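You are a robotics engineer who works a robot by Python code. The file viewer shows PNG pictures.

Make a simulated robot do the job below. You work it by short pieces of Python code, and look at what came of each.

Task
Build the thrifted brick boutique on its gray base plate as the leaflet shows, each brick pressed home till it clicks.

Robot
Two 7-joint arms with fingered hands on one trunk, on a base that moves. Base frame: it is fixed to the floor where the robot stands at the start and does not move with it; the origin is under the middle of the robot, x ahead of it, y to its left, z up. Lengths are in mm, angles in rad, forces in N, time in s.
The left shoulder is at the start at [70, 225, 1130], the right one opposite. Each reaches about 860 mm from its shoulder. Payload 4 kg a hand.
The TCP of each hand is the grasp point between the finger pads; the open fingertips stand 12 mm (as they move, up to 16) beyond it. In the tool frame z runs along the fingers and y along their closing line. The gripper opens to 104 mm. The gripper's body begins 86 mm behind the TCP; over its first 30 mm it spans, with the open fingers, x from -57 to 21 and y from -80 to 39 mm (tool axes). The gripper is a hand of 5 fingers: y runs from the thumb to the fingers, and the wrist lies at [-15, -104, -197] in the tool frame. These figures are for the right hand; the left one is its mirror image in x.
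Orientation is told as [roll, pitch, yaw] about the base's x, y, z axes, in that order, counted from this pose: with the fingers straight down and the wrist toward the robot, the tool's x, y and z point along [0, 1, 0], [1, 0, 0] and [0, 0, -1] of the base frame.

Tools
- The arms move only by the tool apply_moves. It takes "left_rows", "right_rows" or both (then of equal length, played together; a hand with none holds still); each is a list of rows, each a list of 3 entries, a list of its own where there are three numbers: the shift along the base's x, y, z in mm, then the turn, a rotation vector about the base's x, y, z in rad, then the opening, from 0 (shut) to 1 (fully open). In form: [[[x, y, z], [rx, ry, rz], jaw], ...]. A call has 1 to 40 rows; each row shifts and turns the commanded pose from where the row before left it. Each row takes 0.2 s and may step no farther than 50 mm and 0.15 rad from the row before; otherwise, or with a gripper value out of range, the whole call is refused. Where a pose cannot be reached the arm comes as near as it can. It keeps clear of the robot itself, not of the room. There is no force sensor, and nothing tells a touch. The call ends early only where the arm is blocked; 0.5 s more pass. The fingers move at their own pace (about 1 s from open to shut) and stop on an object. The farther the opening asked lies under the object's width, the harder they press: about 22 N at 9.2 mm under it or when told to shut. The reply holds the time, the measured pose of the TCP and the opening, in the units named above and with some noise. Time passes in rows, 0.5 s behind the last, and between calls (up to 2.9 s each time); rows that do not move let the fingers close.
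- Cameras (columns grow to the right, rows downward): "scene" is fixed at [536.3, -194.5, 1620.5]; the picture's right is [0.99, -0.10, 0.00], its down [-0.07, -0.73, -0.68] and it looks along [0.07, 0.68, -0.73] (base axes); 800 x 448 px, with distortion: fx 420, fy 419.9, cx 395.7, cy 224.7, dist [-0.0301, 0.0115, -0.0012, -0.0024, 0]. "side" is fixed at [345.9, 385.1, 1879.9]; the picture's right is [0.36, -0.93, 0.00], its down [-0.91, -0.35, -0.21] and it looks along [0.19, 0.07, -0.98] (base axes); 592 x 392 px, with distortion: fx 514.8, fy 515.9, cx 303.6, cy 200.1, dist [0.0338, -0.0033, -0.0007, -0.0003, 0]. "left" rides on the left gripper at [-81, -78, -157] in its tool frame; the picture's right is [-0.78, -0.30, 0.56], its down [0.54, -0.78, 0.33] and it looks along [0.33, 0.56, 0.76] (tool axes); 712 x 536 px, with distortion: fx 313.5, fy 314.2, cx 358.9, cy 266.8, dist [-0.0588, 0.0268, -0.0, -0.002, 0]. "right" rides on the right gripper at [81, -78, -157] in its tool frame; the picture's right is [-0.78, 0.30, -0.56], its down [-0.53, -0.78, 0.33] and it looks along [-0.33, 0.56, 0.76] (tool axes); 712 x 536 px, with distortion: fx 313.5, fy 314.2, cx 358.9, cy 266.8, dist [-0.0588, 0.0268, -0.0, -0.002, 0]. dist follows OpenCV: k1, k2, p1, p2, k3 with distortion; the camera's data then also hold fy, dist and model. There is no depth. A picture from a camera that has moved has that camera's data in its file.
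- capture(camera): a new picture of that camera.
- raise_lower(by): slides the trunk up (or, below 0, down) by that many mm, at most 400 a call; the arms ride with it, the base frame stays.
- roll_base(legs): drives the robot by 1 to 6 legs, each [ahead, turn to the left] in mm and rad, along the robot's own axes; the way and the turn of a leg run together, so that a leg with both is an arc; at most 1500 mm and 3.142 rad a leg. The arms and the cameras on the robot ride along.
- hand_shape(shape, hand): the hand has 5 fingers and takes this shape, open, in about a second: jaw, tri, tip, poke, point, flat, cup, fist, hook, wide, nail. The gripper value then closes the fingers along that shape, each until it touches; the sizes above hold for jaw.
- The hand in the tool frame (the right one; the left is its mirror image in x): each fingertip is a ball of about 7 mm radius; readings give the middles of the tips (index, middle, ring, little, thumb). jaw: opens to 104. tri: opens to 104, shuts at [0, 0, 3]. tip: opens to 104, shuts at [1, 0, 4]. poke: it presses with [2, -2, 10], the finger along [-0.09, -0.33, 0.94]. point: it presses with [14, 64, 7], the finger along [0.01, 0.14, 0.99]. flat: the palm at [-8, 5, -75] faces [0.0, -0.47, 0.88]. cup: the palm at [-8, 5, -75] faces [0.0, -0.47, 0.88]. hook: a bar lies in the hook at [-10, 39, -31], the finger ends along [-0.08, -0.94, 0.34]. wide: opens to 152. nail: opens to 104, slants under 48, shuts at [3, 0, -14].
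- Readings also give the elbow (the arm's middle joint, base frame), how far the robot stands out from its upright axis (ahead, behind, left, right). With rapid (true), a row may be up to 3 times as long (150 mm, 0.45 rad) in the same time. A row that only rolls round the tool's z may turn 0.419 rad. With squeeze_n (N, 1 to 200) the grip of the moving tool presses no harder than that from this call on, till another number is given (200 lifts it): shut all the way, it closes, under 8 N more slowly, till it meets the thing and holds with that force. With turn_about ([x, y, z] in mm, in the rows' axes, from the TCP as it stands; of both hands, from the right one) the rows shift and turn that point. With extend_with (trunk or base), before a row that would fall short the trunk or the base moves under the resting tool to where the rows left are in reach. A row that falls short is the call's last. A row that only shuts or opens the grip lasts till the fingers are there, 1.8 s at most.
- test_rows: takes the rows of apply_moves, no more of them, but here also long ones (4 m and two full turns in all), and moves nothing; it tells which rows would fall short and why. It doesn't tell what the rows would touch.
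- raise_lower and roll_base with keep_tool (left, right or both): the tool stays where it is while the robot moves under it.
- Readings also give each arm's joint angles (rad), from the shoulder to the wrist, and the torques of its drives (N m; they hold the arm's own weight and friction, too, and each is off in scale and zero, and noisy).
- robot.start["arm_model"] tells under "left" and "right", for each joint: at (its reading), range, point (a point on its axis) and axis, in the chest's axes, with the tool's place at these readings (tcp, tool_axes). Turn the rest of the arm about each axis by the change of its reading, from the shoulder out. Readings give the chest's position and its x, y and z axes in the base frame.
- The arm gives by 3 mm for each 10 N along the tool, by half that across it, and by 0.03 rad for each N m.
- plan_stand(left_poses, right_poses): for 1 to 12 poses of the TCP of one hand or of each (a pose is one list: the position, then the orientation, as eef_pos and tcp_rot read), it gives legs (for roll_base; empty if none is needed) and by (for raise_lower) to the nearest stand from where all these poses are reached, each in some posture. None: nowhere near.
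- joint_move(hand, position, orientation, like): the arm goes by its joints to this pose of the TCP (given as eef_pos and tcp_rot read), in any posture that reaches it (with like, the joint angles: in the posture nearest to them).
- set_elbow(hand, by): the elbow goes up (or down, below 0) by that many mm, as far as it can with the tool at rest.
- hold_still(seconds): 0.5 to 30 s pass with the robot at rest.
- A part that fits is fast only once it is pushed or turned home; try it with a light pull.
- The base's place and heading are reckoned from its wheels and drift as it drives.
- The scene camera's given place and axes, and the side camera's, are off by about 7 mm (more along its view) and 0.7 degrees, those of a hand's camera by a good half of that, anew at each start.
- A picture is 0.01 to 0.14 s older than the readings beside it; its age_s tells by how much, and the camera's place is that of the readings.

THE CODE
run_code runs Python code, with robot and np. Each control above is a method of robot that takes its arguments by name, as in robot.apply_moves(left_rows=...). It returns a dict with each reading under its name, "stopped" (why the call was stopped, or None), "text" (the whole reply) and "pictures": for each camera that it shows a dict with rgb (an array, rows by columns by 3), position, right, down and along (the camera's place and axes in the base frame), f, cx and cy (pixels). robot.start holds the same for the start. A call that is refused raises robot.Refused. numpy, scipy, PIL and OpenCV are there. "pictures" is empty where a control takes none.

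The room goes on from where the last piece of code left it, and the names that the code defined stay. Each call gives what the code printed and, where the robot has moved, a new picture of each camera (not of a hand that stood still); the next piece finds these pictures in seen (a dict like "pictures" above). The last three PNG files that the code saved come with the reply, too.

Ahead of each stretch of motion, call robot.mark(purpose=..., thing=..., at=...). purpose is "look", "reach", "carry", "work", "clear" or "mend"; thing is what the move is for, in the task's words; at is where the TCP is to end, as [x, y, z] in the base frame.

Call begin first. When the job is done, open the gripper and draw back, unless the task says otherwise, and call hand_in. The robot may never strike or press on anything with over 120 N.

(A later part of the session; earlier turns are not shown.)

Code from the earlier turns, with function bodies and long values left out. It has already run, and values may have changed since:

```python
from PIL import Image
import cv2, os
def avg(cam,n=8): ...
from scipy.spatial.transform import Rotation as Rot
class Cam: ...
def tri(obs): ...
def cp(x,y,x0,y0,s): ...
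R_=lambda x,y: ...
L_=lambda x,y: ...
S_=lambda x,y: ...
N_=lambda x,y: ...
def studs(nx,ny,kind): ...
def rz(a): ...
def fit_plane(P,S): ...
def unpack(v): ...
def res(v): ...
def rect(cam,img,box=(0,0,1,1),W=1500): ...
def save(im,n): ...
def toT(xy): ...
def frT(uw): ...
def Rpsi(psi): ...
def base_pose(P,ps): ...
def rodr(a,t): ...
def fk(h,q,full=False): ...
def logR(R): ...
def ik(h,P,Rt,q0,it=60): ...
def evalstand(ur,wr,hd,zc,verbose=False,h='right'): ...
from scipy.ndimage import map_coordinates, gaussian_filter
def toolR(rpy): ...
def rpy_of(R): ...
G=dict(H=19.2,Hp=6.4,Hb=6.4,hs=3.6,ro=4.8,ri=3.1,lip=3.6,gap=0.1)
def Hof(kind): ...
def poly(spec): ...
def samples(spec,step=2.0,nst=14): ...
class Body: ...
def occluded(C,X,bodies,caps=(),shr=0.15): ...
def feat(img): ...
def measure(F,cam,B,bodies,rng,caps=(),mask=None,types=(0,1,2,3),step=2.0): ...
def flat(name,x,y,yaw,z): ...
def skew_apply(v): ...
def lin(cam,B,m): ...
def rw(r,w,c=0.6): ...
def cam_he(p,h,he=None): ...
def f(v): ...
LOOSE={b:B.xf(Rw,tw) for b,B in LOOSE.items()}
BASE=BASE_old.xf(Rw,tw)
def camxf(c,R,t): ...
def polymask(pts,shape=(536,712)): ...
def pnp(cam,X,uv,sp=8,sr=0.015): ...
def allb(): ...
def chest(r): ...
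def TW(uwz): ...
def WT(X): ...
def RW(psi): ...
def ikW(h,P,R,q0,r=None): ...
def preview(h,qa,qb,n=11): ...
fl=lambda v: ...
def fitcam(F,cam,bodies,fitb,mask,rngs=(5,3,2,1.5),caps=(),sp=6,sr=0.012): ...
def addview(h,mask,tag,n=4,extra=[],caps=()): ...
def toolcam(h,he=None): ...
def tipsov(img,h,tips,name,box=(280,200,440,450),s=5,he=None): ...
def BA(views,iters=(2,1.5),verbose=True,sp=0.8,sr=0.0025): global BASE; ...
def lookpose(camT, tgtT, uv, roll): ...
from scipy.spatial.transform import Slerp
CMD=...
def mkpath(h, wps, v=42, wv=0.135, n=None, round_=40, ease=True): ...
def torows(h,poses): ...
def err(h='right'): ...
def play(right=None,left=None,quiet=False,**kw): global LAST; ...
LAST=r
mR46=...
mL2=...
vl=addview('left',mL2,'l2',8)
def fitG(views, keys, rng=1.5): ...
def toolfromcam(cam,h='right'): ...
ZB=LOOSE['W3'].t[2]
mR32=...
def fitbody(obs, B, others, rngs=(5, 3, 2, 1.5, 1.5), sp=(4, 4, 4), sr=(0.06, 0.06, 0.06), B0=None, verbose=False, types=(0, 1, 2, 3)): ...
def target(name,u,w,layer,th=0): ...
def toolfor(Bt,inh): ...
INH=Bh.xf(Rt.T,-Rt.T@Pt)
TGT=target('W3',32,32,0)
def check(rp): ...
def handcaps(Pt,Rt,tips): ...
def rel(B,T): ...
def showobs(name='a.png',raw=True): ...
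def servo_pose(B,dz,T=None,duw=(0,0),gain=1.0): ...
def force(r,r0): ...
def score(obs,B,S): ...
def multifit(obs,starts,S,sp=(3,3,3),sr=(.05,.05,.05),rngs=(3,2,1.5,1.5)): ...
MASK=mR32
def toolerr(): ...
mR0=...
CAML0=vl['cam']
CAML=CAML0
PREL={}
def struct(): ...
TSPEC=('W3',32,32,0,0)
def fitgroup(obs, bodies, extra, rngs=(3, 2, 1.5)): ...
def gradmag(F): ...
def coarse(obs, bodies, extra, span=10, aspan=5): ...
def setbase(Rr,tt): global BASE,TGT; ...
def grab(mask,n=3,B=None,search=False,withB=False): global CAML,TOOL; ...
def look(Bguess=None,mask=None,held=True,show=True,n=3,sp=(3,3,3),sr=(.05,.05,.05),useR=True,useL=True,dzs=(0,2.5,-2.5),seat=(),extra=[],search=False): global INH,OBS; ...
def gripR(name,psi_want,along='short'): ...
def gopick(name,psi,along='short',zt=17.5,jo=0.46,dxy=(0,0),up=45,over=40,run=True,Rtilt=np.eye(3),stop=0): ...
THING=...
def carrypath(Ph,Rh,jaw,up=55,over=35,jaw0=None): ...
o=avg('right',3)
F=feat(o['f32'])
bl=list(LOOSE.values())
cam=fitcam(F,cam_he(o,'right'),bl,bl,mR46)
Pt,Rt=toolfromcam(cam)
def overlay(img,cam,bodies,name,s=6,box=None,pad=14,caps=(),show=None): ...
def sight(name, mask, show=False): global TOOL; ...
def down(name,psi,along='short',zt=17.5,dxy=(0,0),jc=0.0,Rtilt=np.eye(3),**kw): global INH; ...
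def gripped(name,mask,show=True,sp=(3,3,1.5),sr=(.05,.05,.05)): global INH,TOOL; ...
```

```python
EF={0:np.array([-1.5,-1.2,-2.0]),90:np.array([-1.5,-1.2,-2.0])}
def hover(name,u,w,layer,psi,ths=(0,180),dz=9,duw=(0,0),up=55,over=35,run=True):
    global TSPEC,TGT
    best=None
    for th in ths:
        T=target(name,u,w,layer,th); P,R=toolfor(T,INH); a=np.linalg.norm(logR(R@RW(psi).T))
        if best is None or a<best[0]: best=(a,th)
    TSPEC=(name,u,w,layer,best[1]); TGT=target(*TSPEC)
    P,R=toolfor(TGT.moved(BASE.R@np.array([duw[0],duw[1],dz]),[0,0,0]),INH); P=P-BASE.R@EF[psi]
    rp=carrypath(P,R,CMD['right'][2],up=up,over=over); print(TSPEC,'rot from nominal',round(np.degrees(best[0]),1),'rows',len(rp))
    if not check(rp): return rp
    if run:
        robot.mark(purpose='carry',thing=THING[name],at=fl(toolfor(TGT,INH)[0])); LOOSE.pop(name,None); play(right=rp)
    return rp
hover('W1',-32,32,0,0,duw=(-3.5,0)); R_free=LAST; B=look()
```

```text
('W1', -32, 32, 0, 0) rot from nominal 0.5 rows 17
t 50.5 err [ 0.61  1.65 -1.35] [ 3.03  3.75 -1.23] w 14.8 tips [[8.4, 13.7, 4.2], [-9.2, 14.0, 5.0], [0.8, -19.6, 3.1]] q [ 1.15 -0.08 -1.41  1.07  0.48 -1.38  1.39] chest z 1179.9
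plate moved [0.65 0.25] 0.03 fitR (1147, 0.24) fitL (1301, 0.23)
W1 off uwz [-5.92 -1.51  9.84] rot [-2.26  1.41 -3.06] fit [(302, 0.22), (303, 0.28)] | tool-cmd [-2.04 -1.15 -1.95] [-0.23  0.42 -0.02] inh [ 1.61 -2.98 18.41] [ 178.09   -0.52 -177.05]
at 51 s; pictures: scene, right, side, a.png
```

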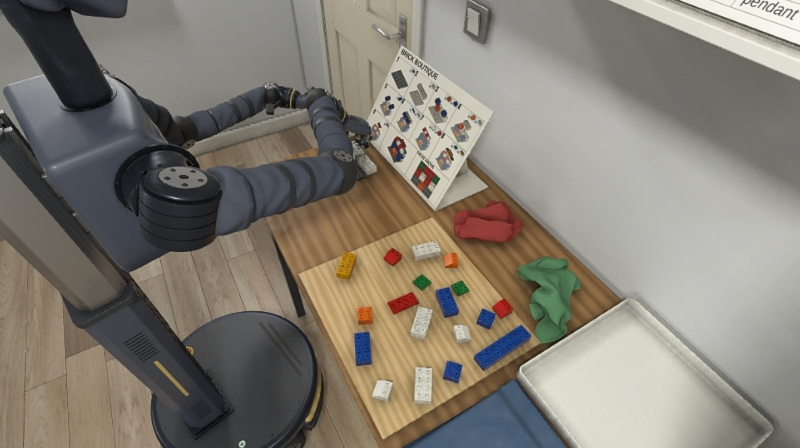

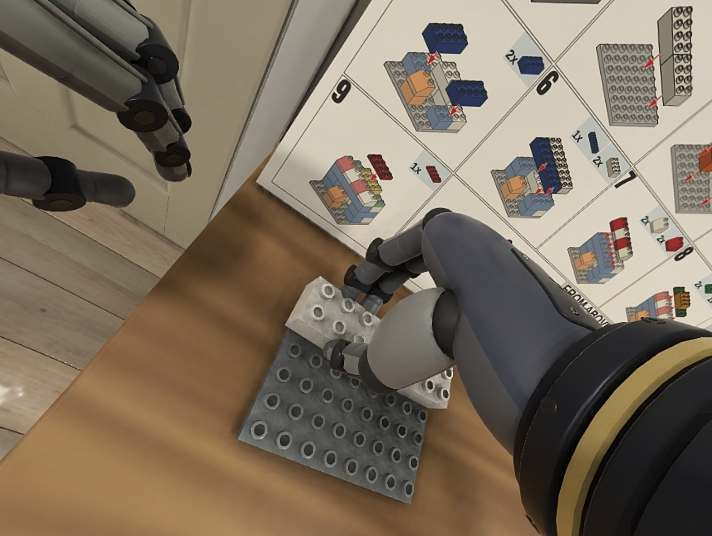

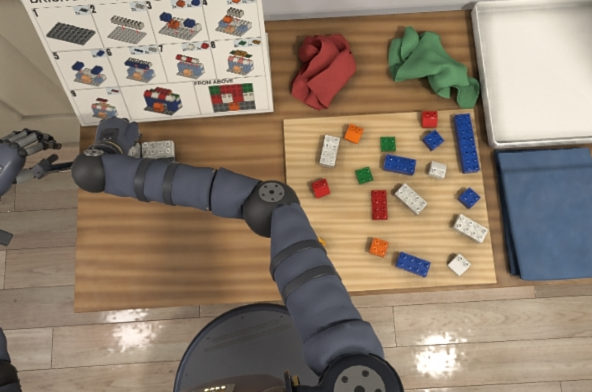

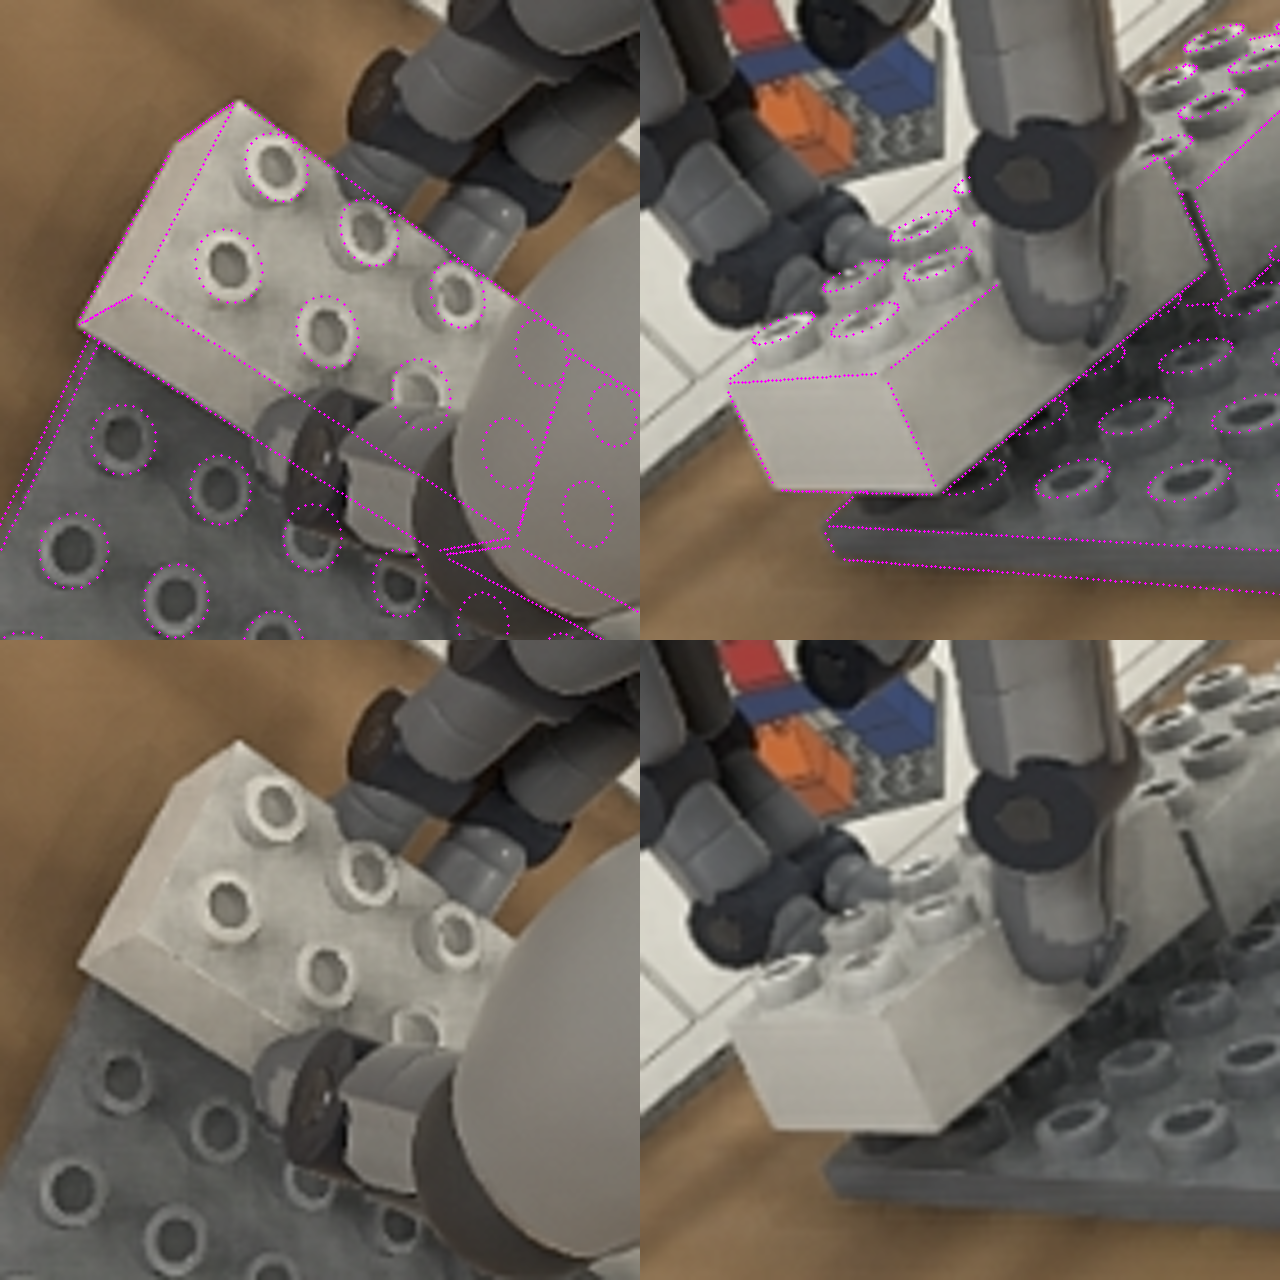

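```python
def align(B,dz=6.0,duw=(0,0),n=2,quiet=False):
    P,R=servo_pose(B,dz,duw=duw); j=CMD['right'][2]
    return play(right=mkpath('right',[(P,R,j)],n=n),quiet=quiet)
align(B,6.2,(-0.8,0)); R_free=LAST; B=look()
```

```text
t 51.5 err [-0.02  1.49  1.24] [4.22 4.56 2.2 ] w 14.8 tips [[8.4, 13.7, 4.2], [-9.7, 15.0, 5.0], [0.4, -20.1, 3.0]] q [ 1.18 -0.05 -1.49  1.12  0.5  -1.35  1.4 ] chest z 1179.9
plate moved [-0.02 -0.  ] -0.00 fitR (1202, 0.26) fitL (1222, 0.24)
W1 off uwz [-0.6  -0.84  7.01] rot [-0.44  0.08  0.93] fit [(301, 0.2), (317, 0.26)] | tool-cmd [-2.2  -1.93 -1.21] [-0.2   0.4   0.12] inh [ 1.28 -3.07 18.33] [ 177.6    -0.64 -177.84]
at 52 s; pictures: scene, right, side, a.png
```

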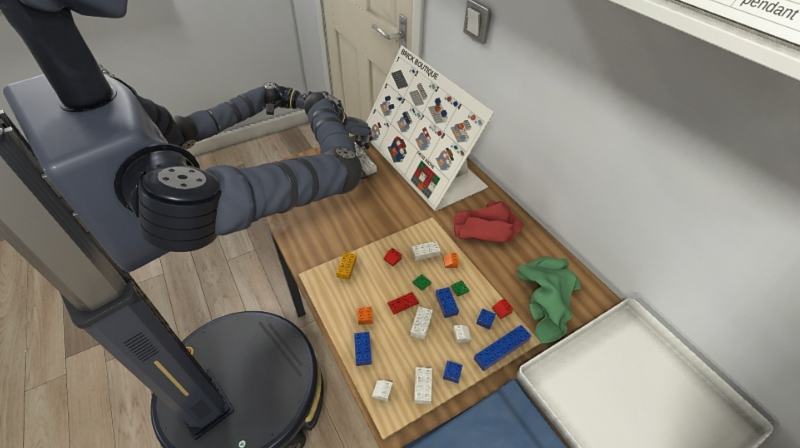

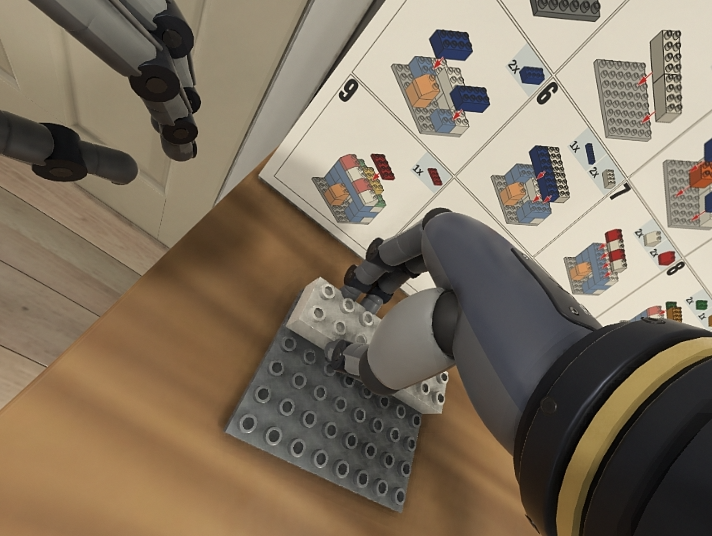

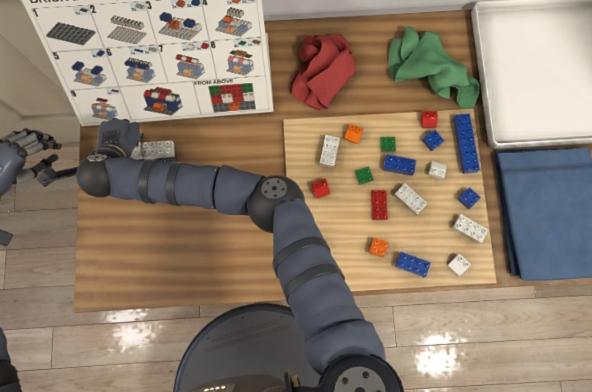

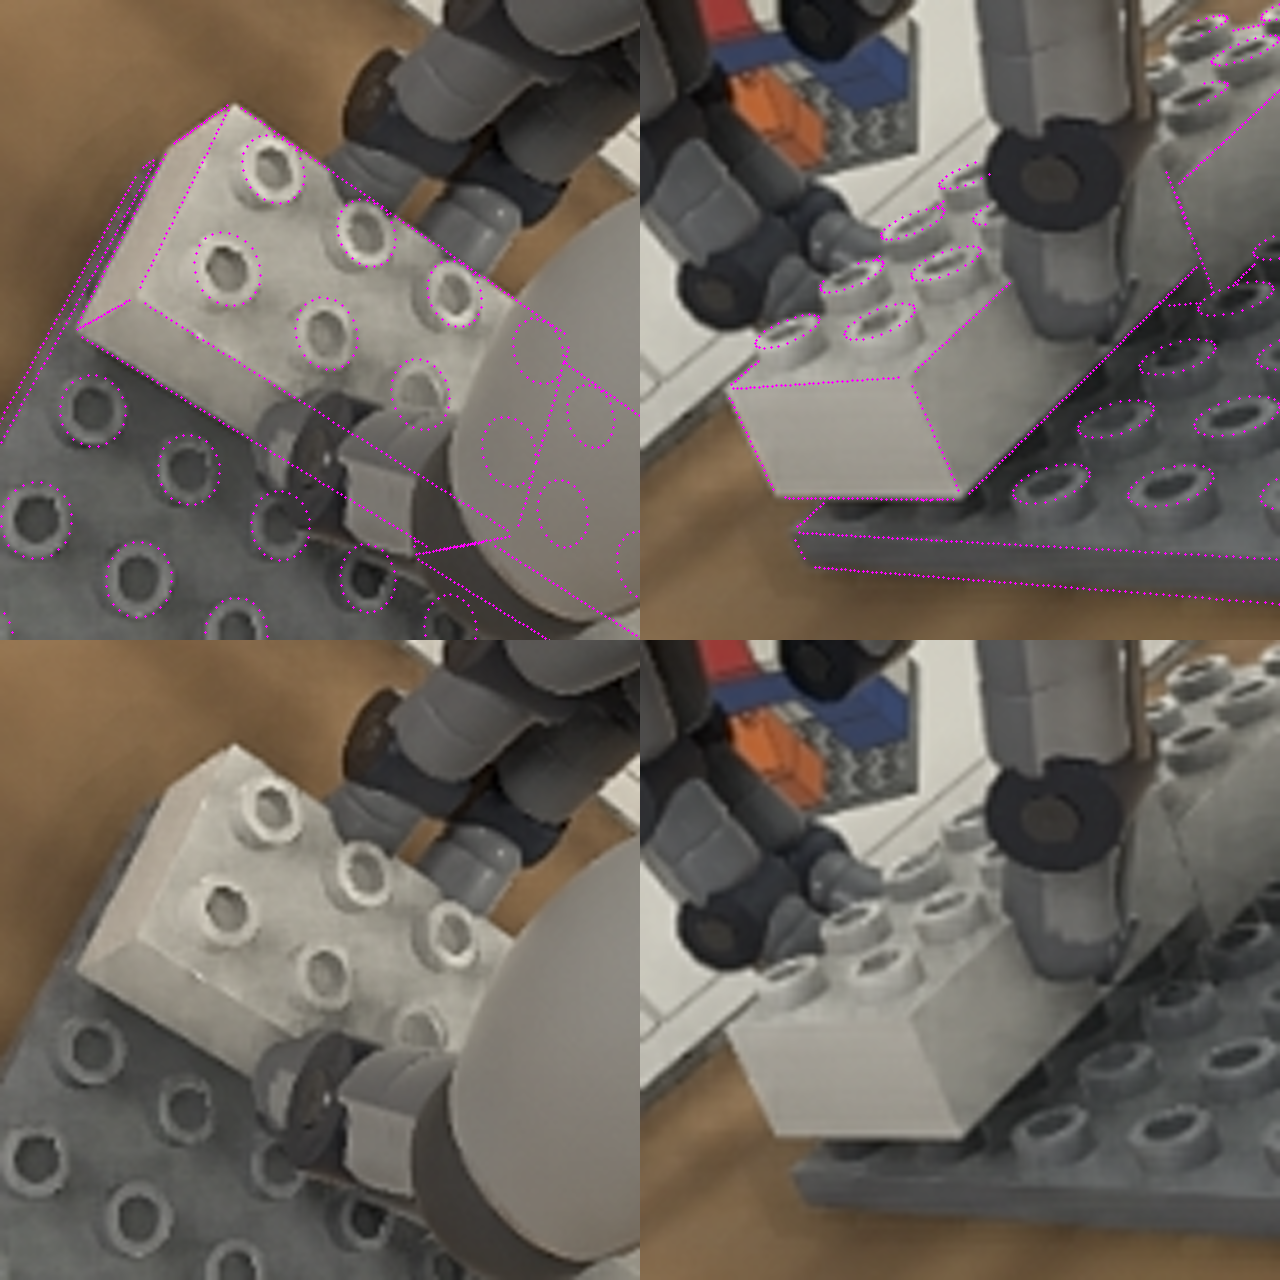

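```python
def setdown(B,dz=1.5,duw=(0,0),quiet=False):
    P,R=servo_pose(B,dz,duw=duw); j=CMD['right'][2]; h=CMD['right'][0][2]-P[2]
    return play(right=[(P+[0,0,h*0.75],R,j),(P+[0,0,h*0.35],R,j),(P,R,j)],quiet=quiet)
setdown(B,1.5,(0.1,0.1)); print(force(LAST,R_free)); B=look(seat=(4,))
```

```text
t 52.3 err [0.16 0.37 2.74] [ 0.02 -0.54 -1.83] w 14.3 tips [[8.3, 13.6, 3.8], [-9.7, 15.0, 5.0], [-1.5, -20.2, 2.4]] q [ 1.18 -0.06 -1.5   1.11  0.49 -1.35  1.42] chest z 1181.5
[-0.82  0.69 -5.46]
plate moved [0.96 0.17] -0.24 fitR (1195, 0.26) fitL (1196, 0.25)
W1 off uwz [-0.17 -0.07  4.32] rot [-0.2  -0.18  2.77] fit [(298, 0.2), (316, 0.3)] | tool-cmd [-2.42 -1.85  1.73] [-0.14  0.31 -0.04] inh [ 0.25 -3.09 18.46] [177.38  -0.67 179.46]
at 52 s; pictures: scene, side, a.png
```

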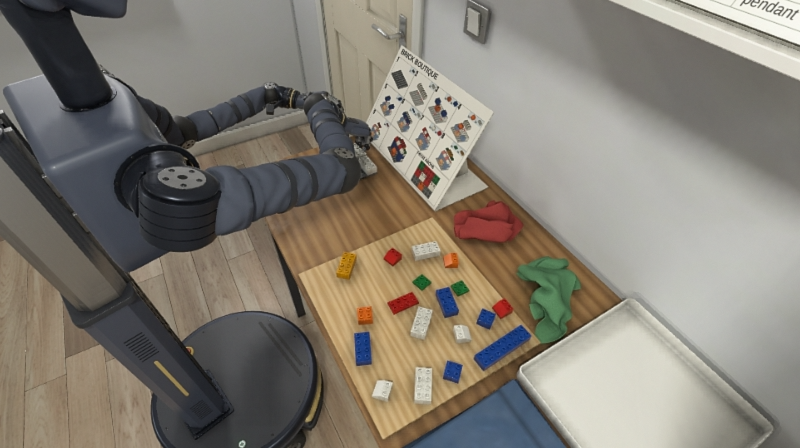

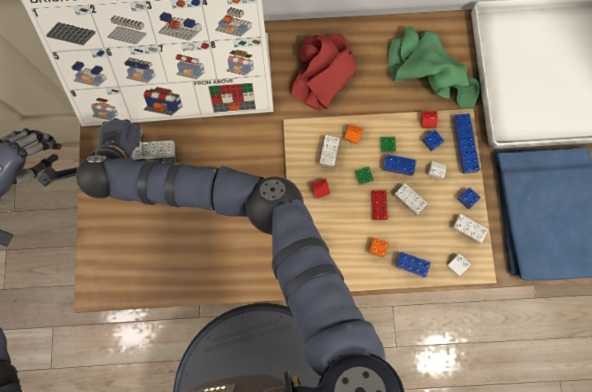

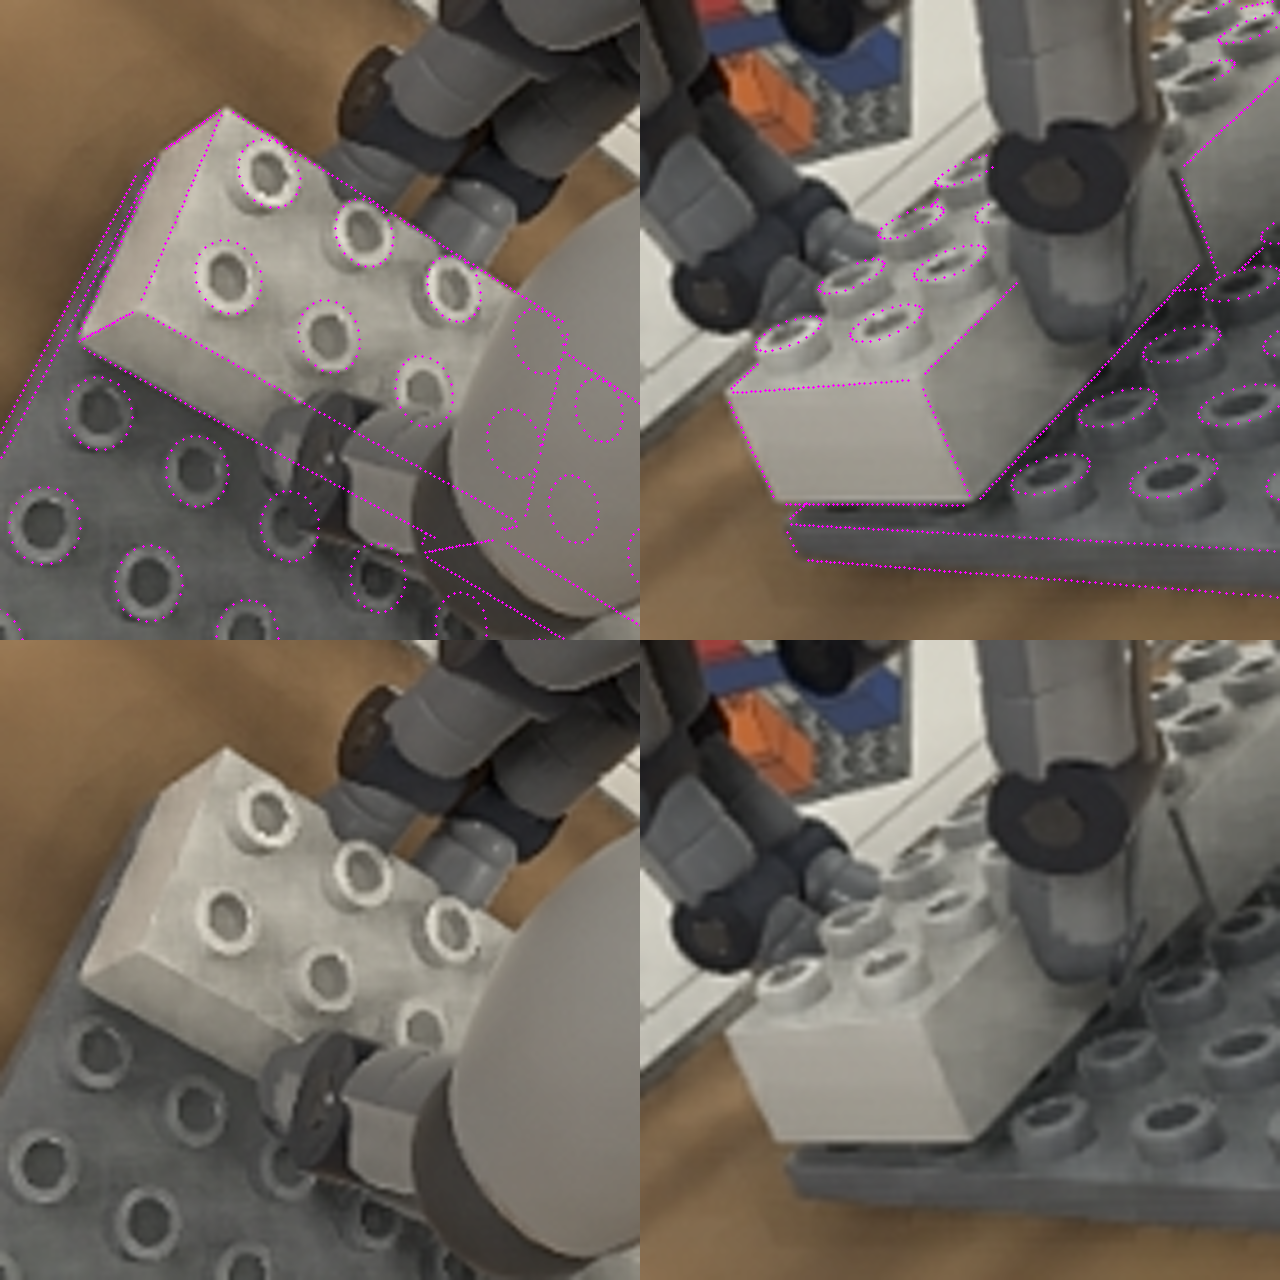

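```python
robot.mark(purpose='mend',thing='white 2x4 brick',at=fl(CMD['right'][0]))
P,R,j=CMD['right']; P1=P+BASE.R@[-0.8,0,4.6]; R1=rz(np.radians(-2.2))@R
r=play(right=[(P1,R,0.0),(P1,R1,0.2),(P1,R1,0.2)]); R_free=LAST; B=look()
```

```text
t 53.3 err [-0.58  0.05 -0.36] [-0.02  1.69  2.61] w 20.9 tips [[8.7, 16.4, 3.8], [-8.5, 16.6, 5.1], [-1.1, -23.2, 3.0]] q [ 1.18 -0.07 -1.49  1.09  0.49 -1.38  1.44] chest z 1179.8
plate moved [ 0.31 -0.09] 0.01 fitR (1163, 0.25) fitL (1176, 0.23)
W1 off uwz [-1.17 -0.09  4.62] rot [ 0.15 -0.97  1.79] fit [(304, 0.22), (322, 0.26)] | tool-cmd [-2.34 -2.08 -1.64] [-0.31  0.26  0.18] inh [ 0.17 -2.94 19.41] [177.92   0.04 178.43]
at 53 s; pictures: scene, right, side, a.png
```

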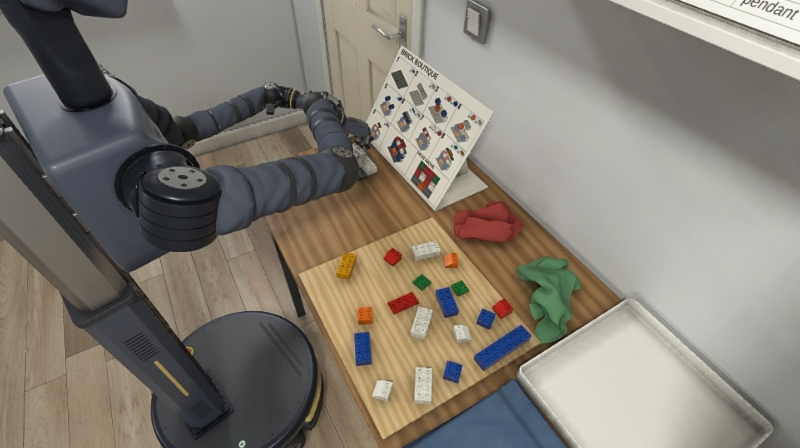

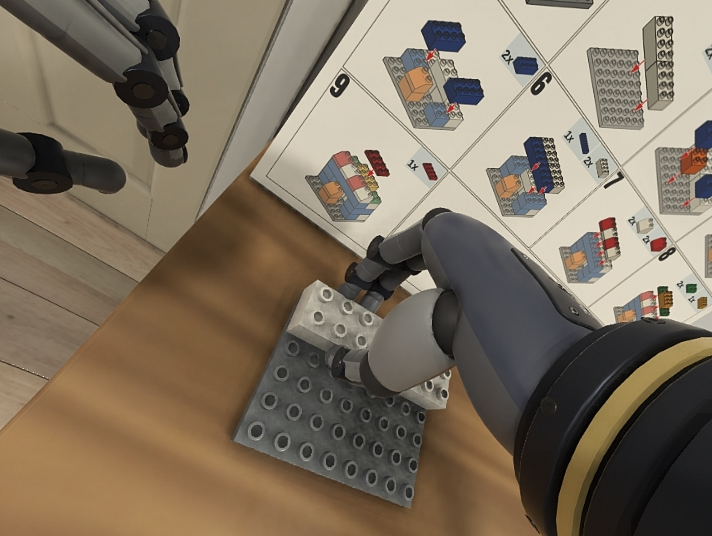

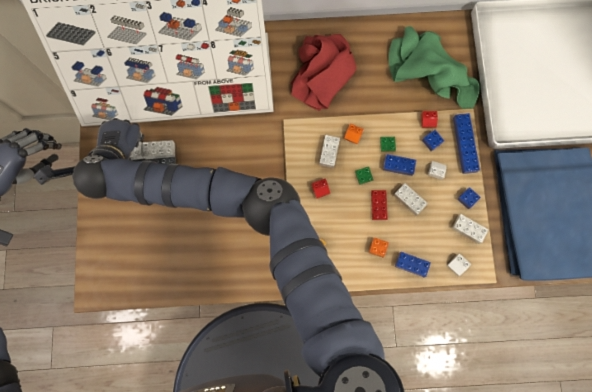

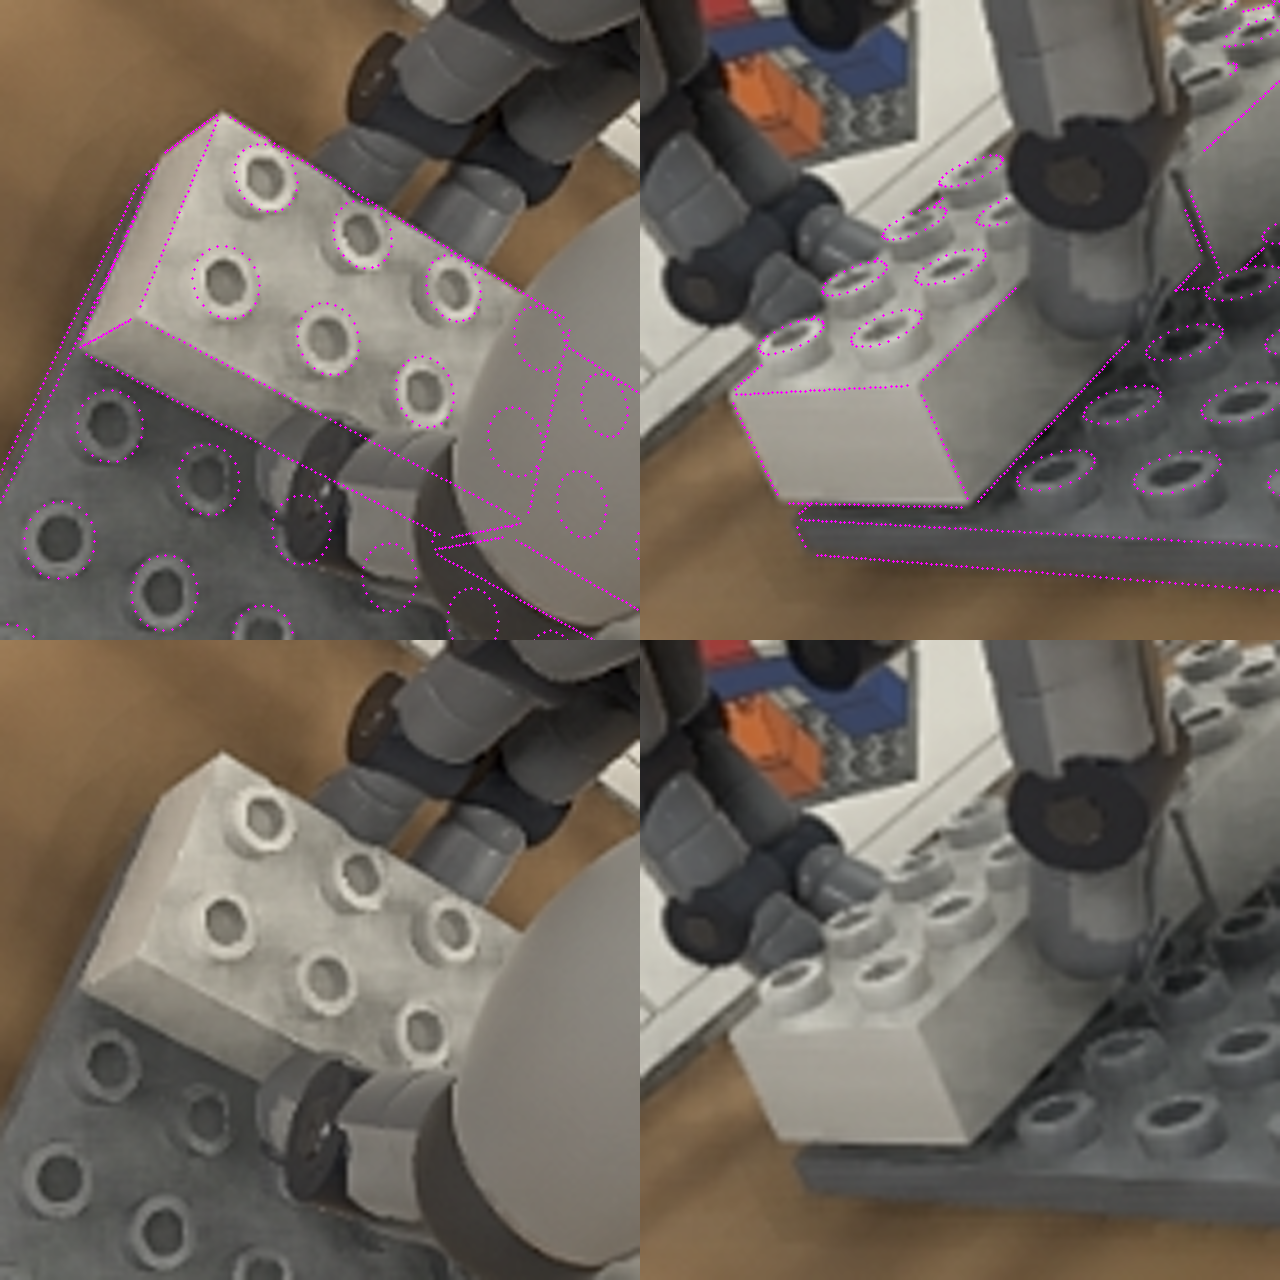

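```python
align(B,5.2,(-0.1,0.1)); R_free=LAST; B=look()
```

```text
t 54.0 err [ 0.75  0.46 -1.33] [ 3.98  0.37 -0.28] w 20.9 tips [[8.7, 16.4, 3.8], [-9.4, 18.0, 4.7], [-1.1, -23.2, 3.0]] q [ 1.17 -0.07 -1.48  1.1   0.48 -1.39  1.47] chest z 1179.8
plate moved [0.14 0.08] -0.00 fitR (1155, 0.25) fitL (1196, 0.23)
W1 off uwz [-0.29  1.16  4.67] rot [0.07 0.69 0.75] fit [(306, 0.22), (329, 0.25)] | tool-cmd [-2.19 -1.19 -1.66] [-0.13  0.25  0.33] inh [ 0.39 -2.77 19.92] [177.82  -0.69 177.86]
at 54 s; pictures: scene, side, a.png
```

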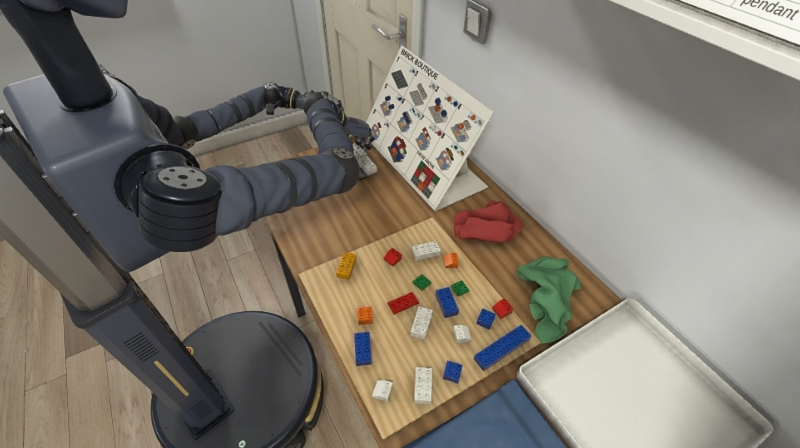

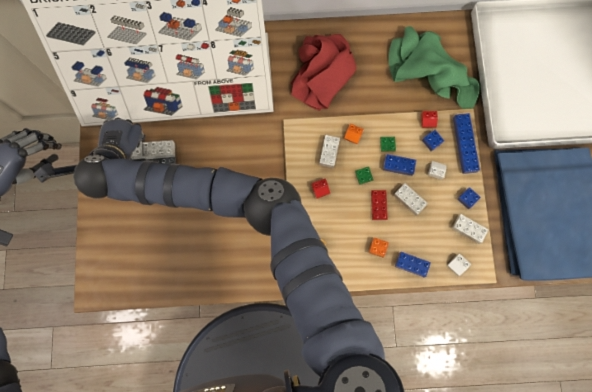

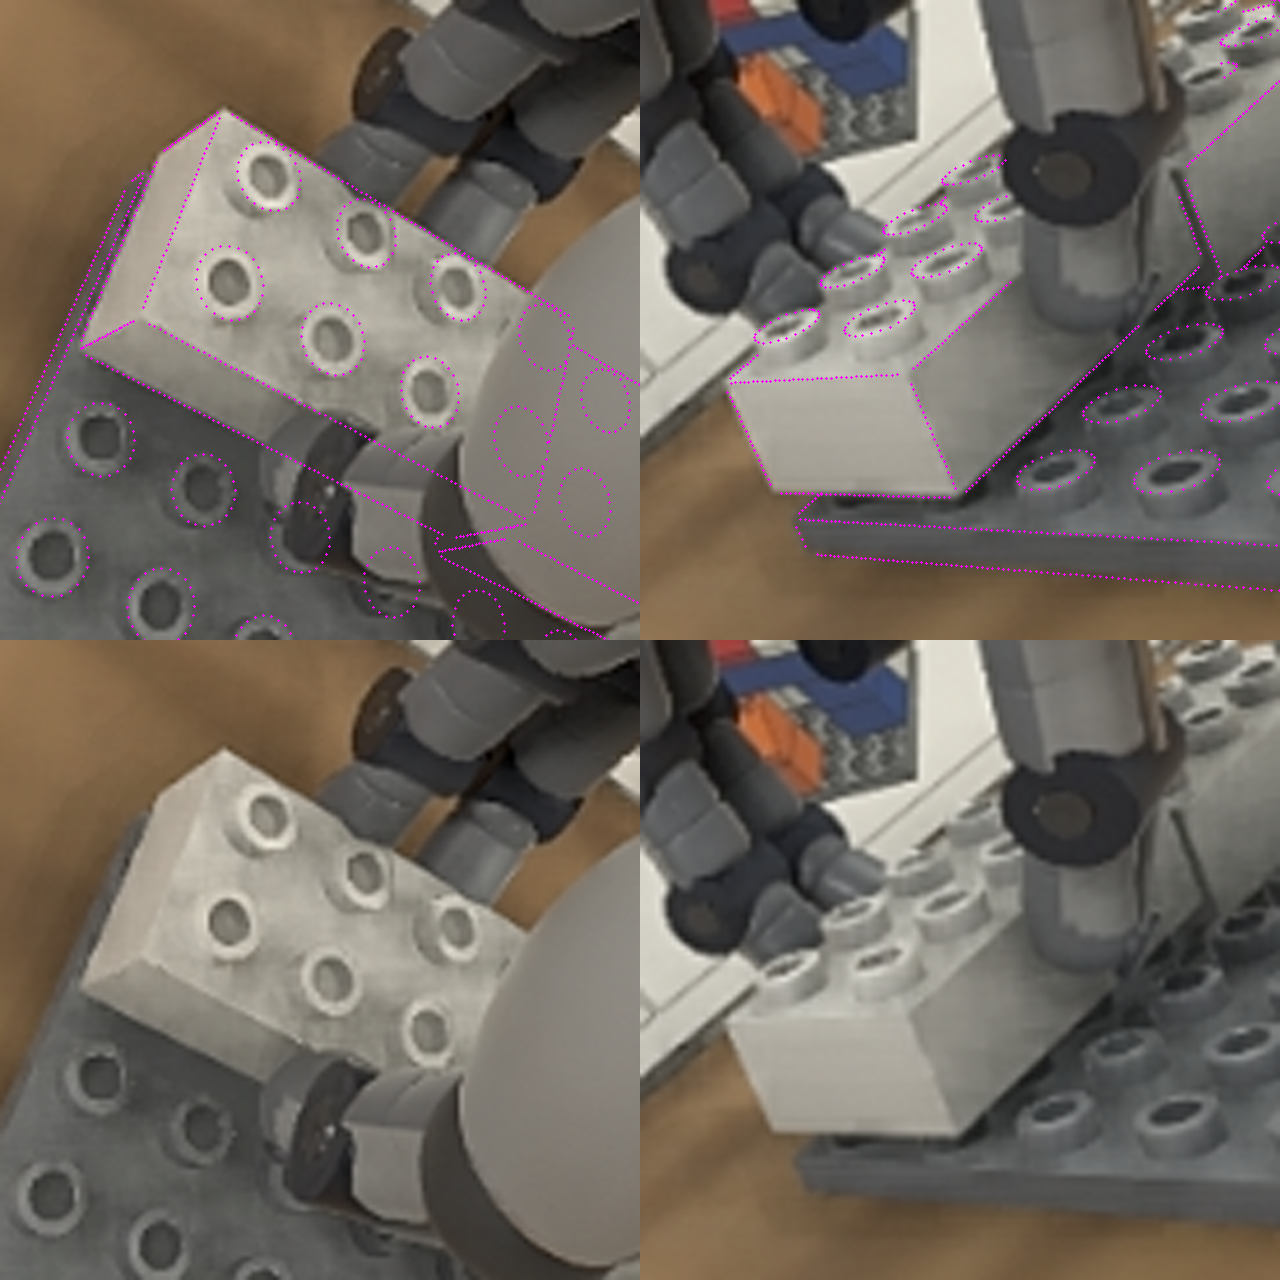

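```python
robot.mark(purpose='carry',thing='white 2x4 brick',at=fl(toolfor(TGT,INH)[0]))
setdown(B,1.0,(0.1,0.6)); print(force(LAST,R_free)); B=look(seat=(4,))
```

```text
t 55.1 err [-0.25  0.06 -0.76] [ 1.31 -0.67  2.13] w 23.4 tips [[8.7, 16.4, 3.8], [-9.4, 18.0, 4.7], [-1.1, -23.2, 3.0]] q [ 1.17 -0.08 -1.48  1.08  0.47 -1.4   1.48] chest z 1179.8
[-0.37 -0.13 -1.37]
plate moved [-0.54 -0.14] 0.19 fitR (1105, 0.24) fitL (1157, 0.25)
W1 off uwz [-0.    0.2   3.84] rot [-0.39 -0.06 -0.14] fit [(299, 0.2), (324, 0.29)] | tool-cmd [-1.95 -1.52 -1.39] [-0.06  0.29  0.12] inh [ 1.32 -3.04 17.32] [177.37  -0.6  177.6 ]
at 55 s; pictures: scene, right, side, a.png
```

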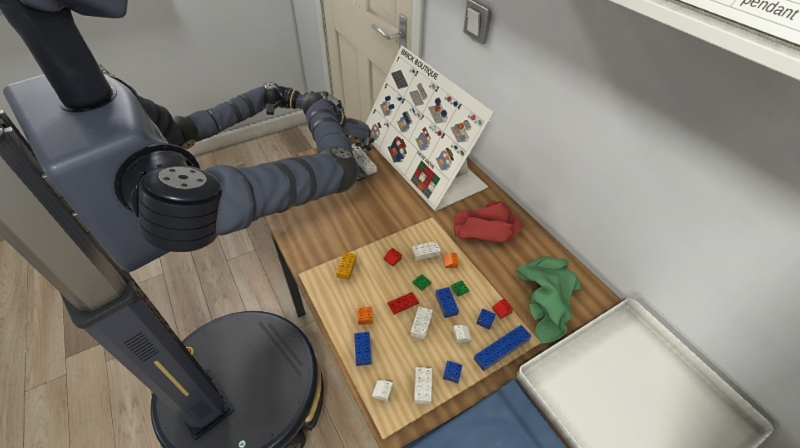

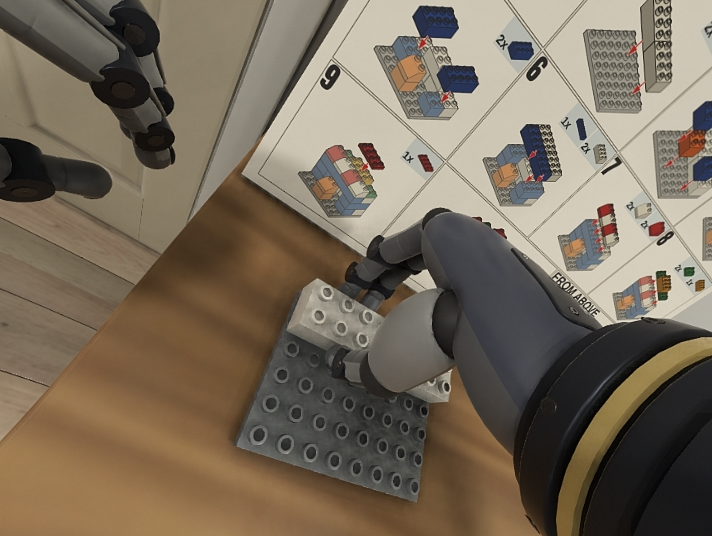

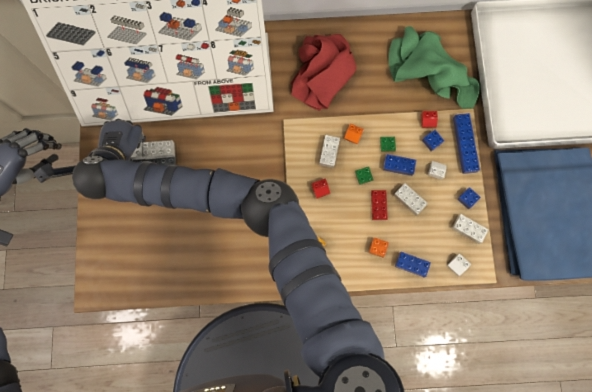

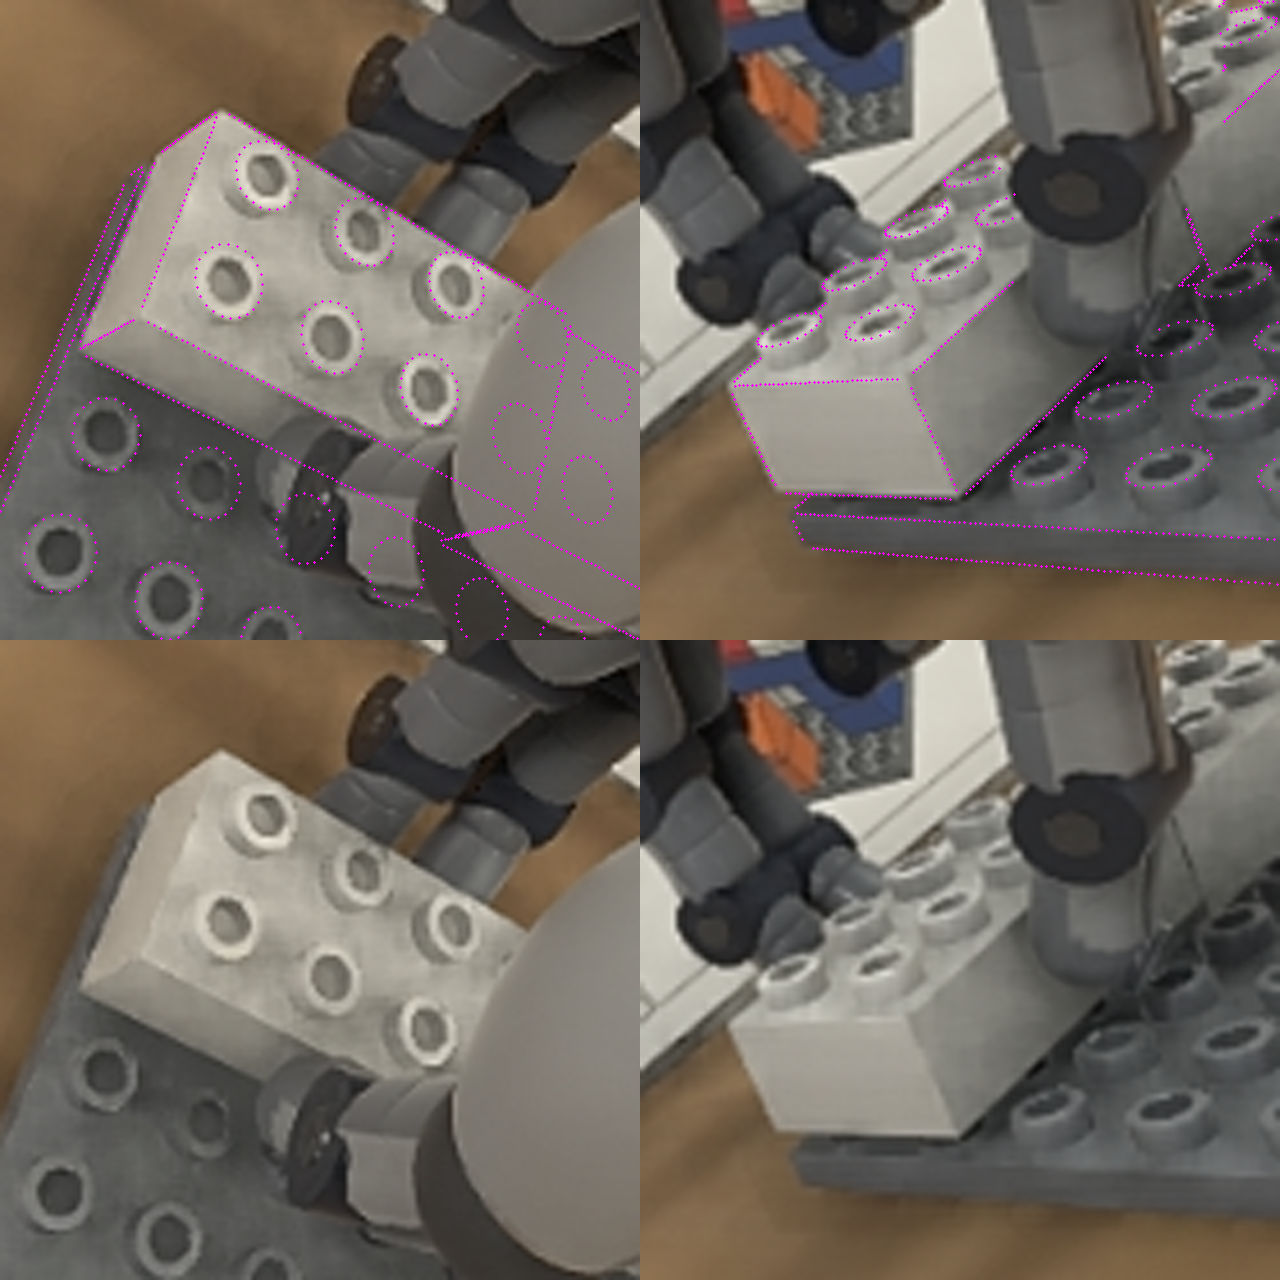

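```python
def release_up(psi,jo=0.42,jp=0.06,off=(0,-1.5),unload=0.0,H=None,clear=19.5):
    # open, rise over the brick, bunch the fingertips
    global PRESS
    P,R,j=CMD['right']; Rp=RW(psi); H=Hof(TGT.spec[2]) if H is None else H
    top=TGT.t+[0,0,H+G['hs']]+Rp@[off[0],off[1],0]; Pb=top+[0,0,clear]-BASE.R@EF[psi]; Pa=P+[0,0,unload]
    PRESS=dict(top=top,R=Rp,psi=psi,jp=jp,Pb=Pb)
    mid=np.r_[Pa[:2],Pb[2]-3] if Pb[2]-3>Pa[2] else Pa
    return [(Pa,R,jo),(Pa,R,jo),((Pa+mid)/2,R,jo),(mid,R,jo),(Pb,Rp,(jo+jp)/2),(Pb,Rp,jp)]
DEFL={0:np.array([-0.28,0.13]),90:np.array([-0.1,0.1])}   # sideways give per mm of vertical give
def pressrows(depth=12,n=5,start=True):
    top,Rp,psi,jp=PRESS['top'],PRESS['R'],PRESS['psi'],PRESS['jp']; base=top-BASE.R@EF[psi]
    def at(z): 
        d=max(0,13-z); return base+[0,0,z]-BASE.R@np.r_[DEFL[psi]*d,0]
    PRESS['at']=at; PRESS['z']=11-depth
    return [(at(z),Rp,jp) for z in np.linspace(14,11-depth,n)]
def liftrows(z1=22):
    at=PRESS['at']; z0=PRESS['z']; return [(at(z),PRESS['R'],PRESS['jp']) for z in (z0*.6+13*.4,13,z1)]
robot.mark(purpose='work',thing='white 2x4 brick',at=fl(TGT.t+[0,0,34]))
play(right=release_up(0)); R_free=LAST; B=look(Bguess=B,held=False,dzs=(0,),mask=mR0,show=False)
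play(right=pressrows(11)); print(force(LAST,R_free)); B=look(Bguess=B,held=False,dzs=(0,),seat=(0,2),mask=mR0); print(BASE.R.T@(TOOL[0]-PRESS['top']))
```

```text
t 58.4 err [-0.23 -0.3   0.01] [-1.36  2.67  1.81] w 7.3 tips [[7.9, 6.0, 2.7], [-9.1, 7.4, 1.8], [1.4, -3.6, 0.5]] q [ 1.21 -0.05 -1.46  1.13  0.55 -1.41  1.42] chest z 1179.9
plate moved [ 0.04 -0.27] 0.10 fitR (1275, 0.24) fitL (1340, 0.25)
W1 off uwz [-0.04  0.4   3.84] rot [-0.36 -0.13  0.35] fit [(266, 0.24), (379, 0.3)] | tool-cmd [-1.61 -1.68 -1.65] [-0.28  0.23  0.12]
t 59.7 err [-0.58  5.41 13.11] [ 16.19 -11.95   2.89] w 6.8 tips [[9.1, 10.7, 4.4], [-8.6, 9.9, 2.8], [0.1, -10.4, 3.3]] q [ 1.19 -0.04 -1.47  1.13  0.52 -1.39  1.44] chest z 1181.3
[  2.95  -5.93 -22.23]
plate moved [-1.34  0.42] -0.01 fitR (1287, 0.24) fitL (1311, 0.24)
W1 off uwz [0.06 0.27 2.23] rot [-7.54 -0.08  0.19] fit [(211, 0.19), (261, 0.26)] | tool-cmd [-6.3   1.26 11.23] [0.92 0.74 0.26]
[-1.16  0.77 13.23]
at 60 s; pictures: scene, right, side, a.png
```

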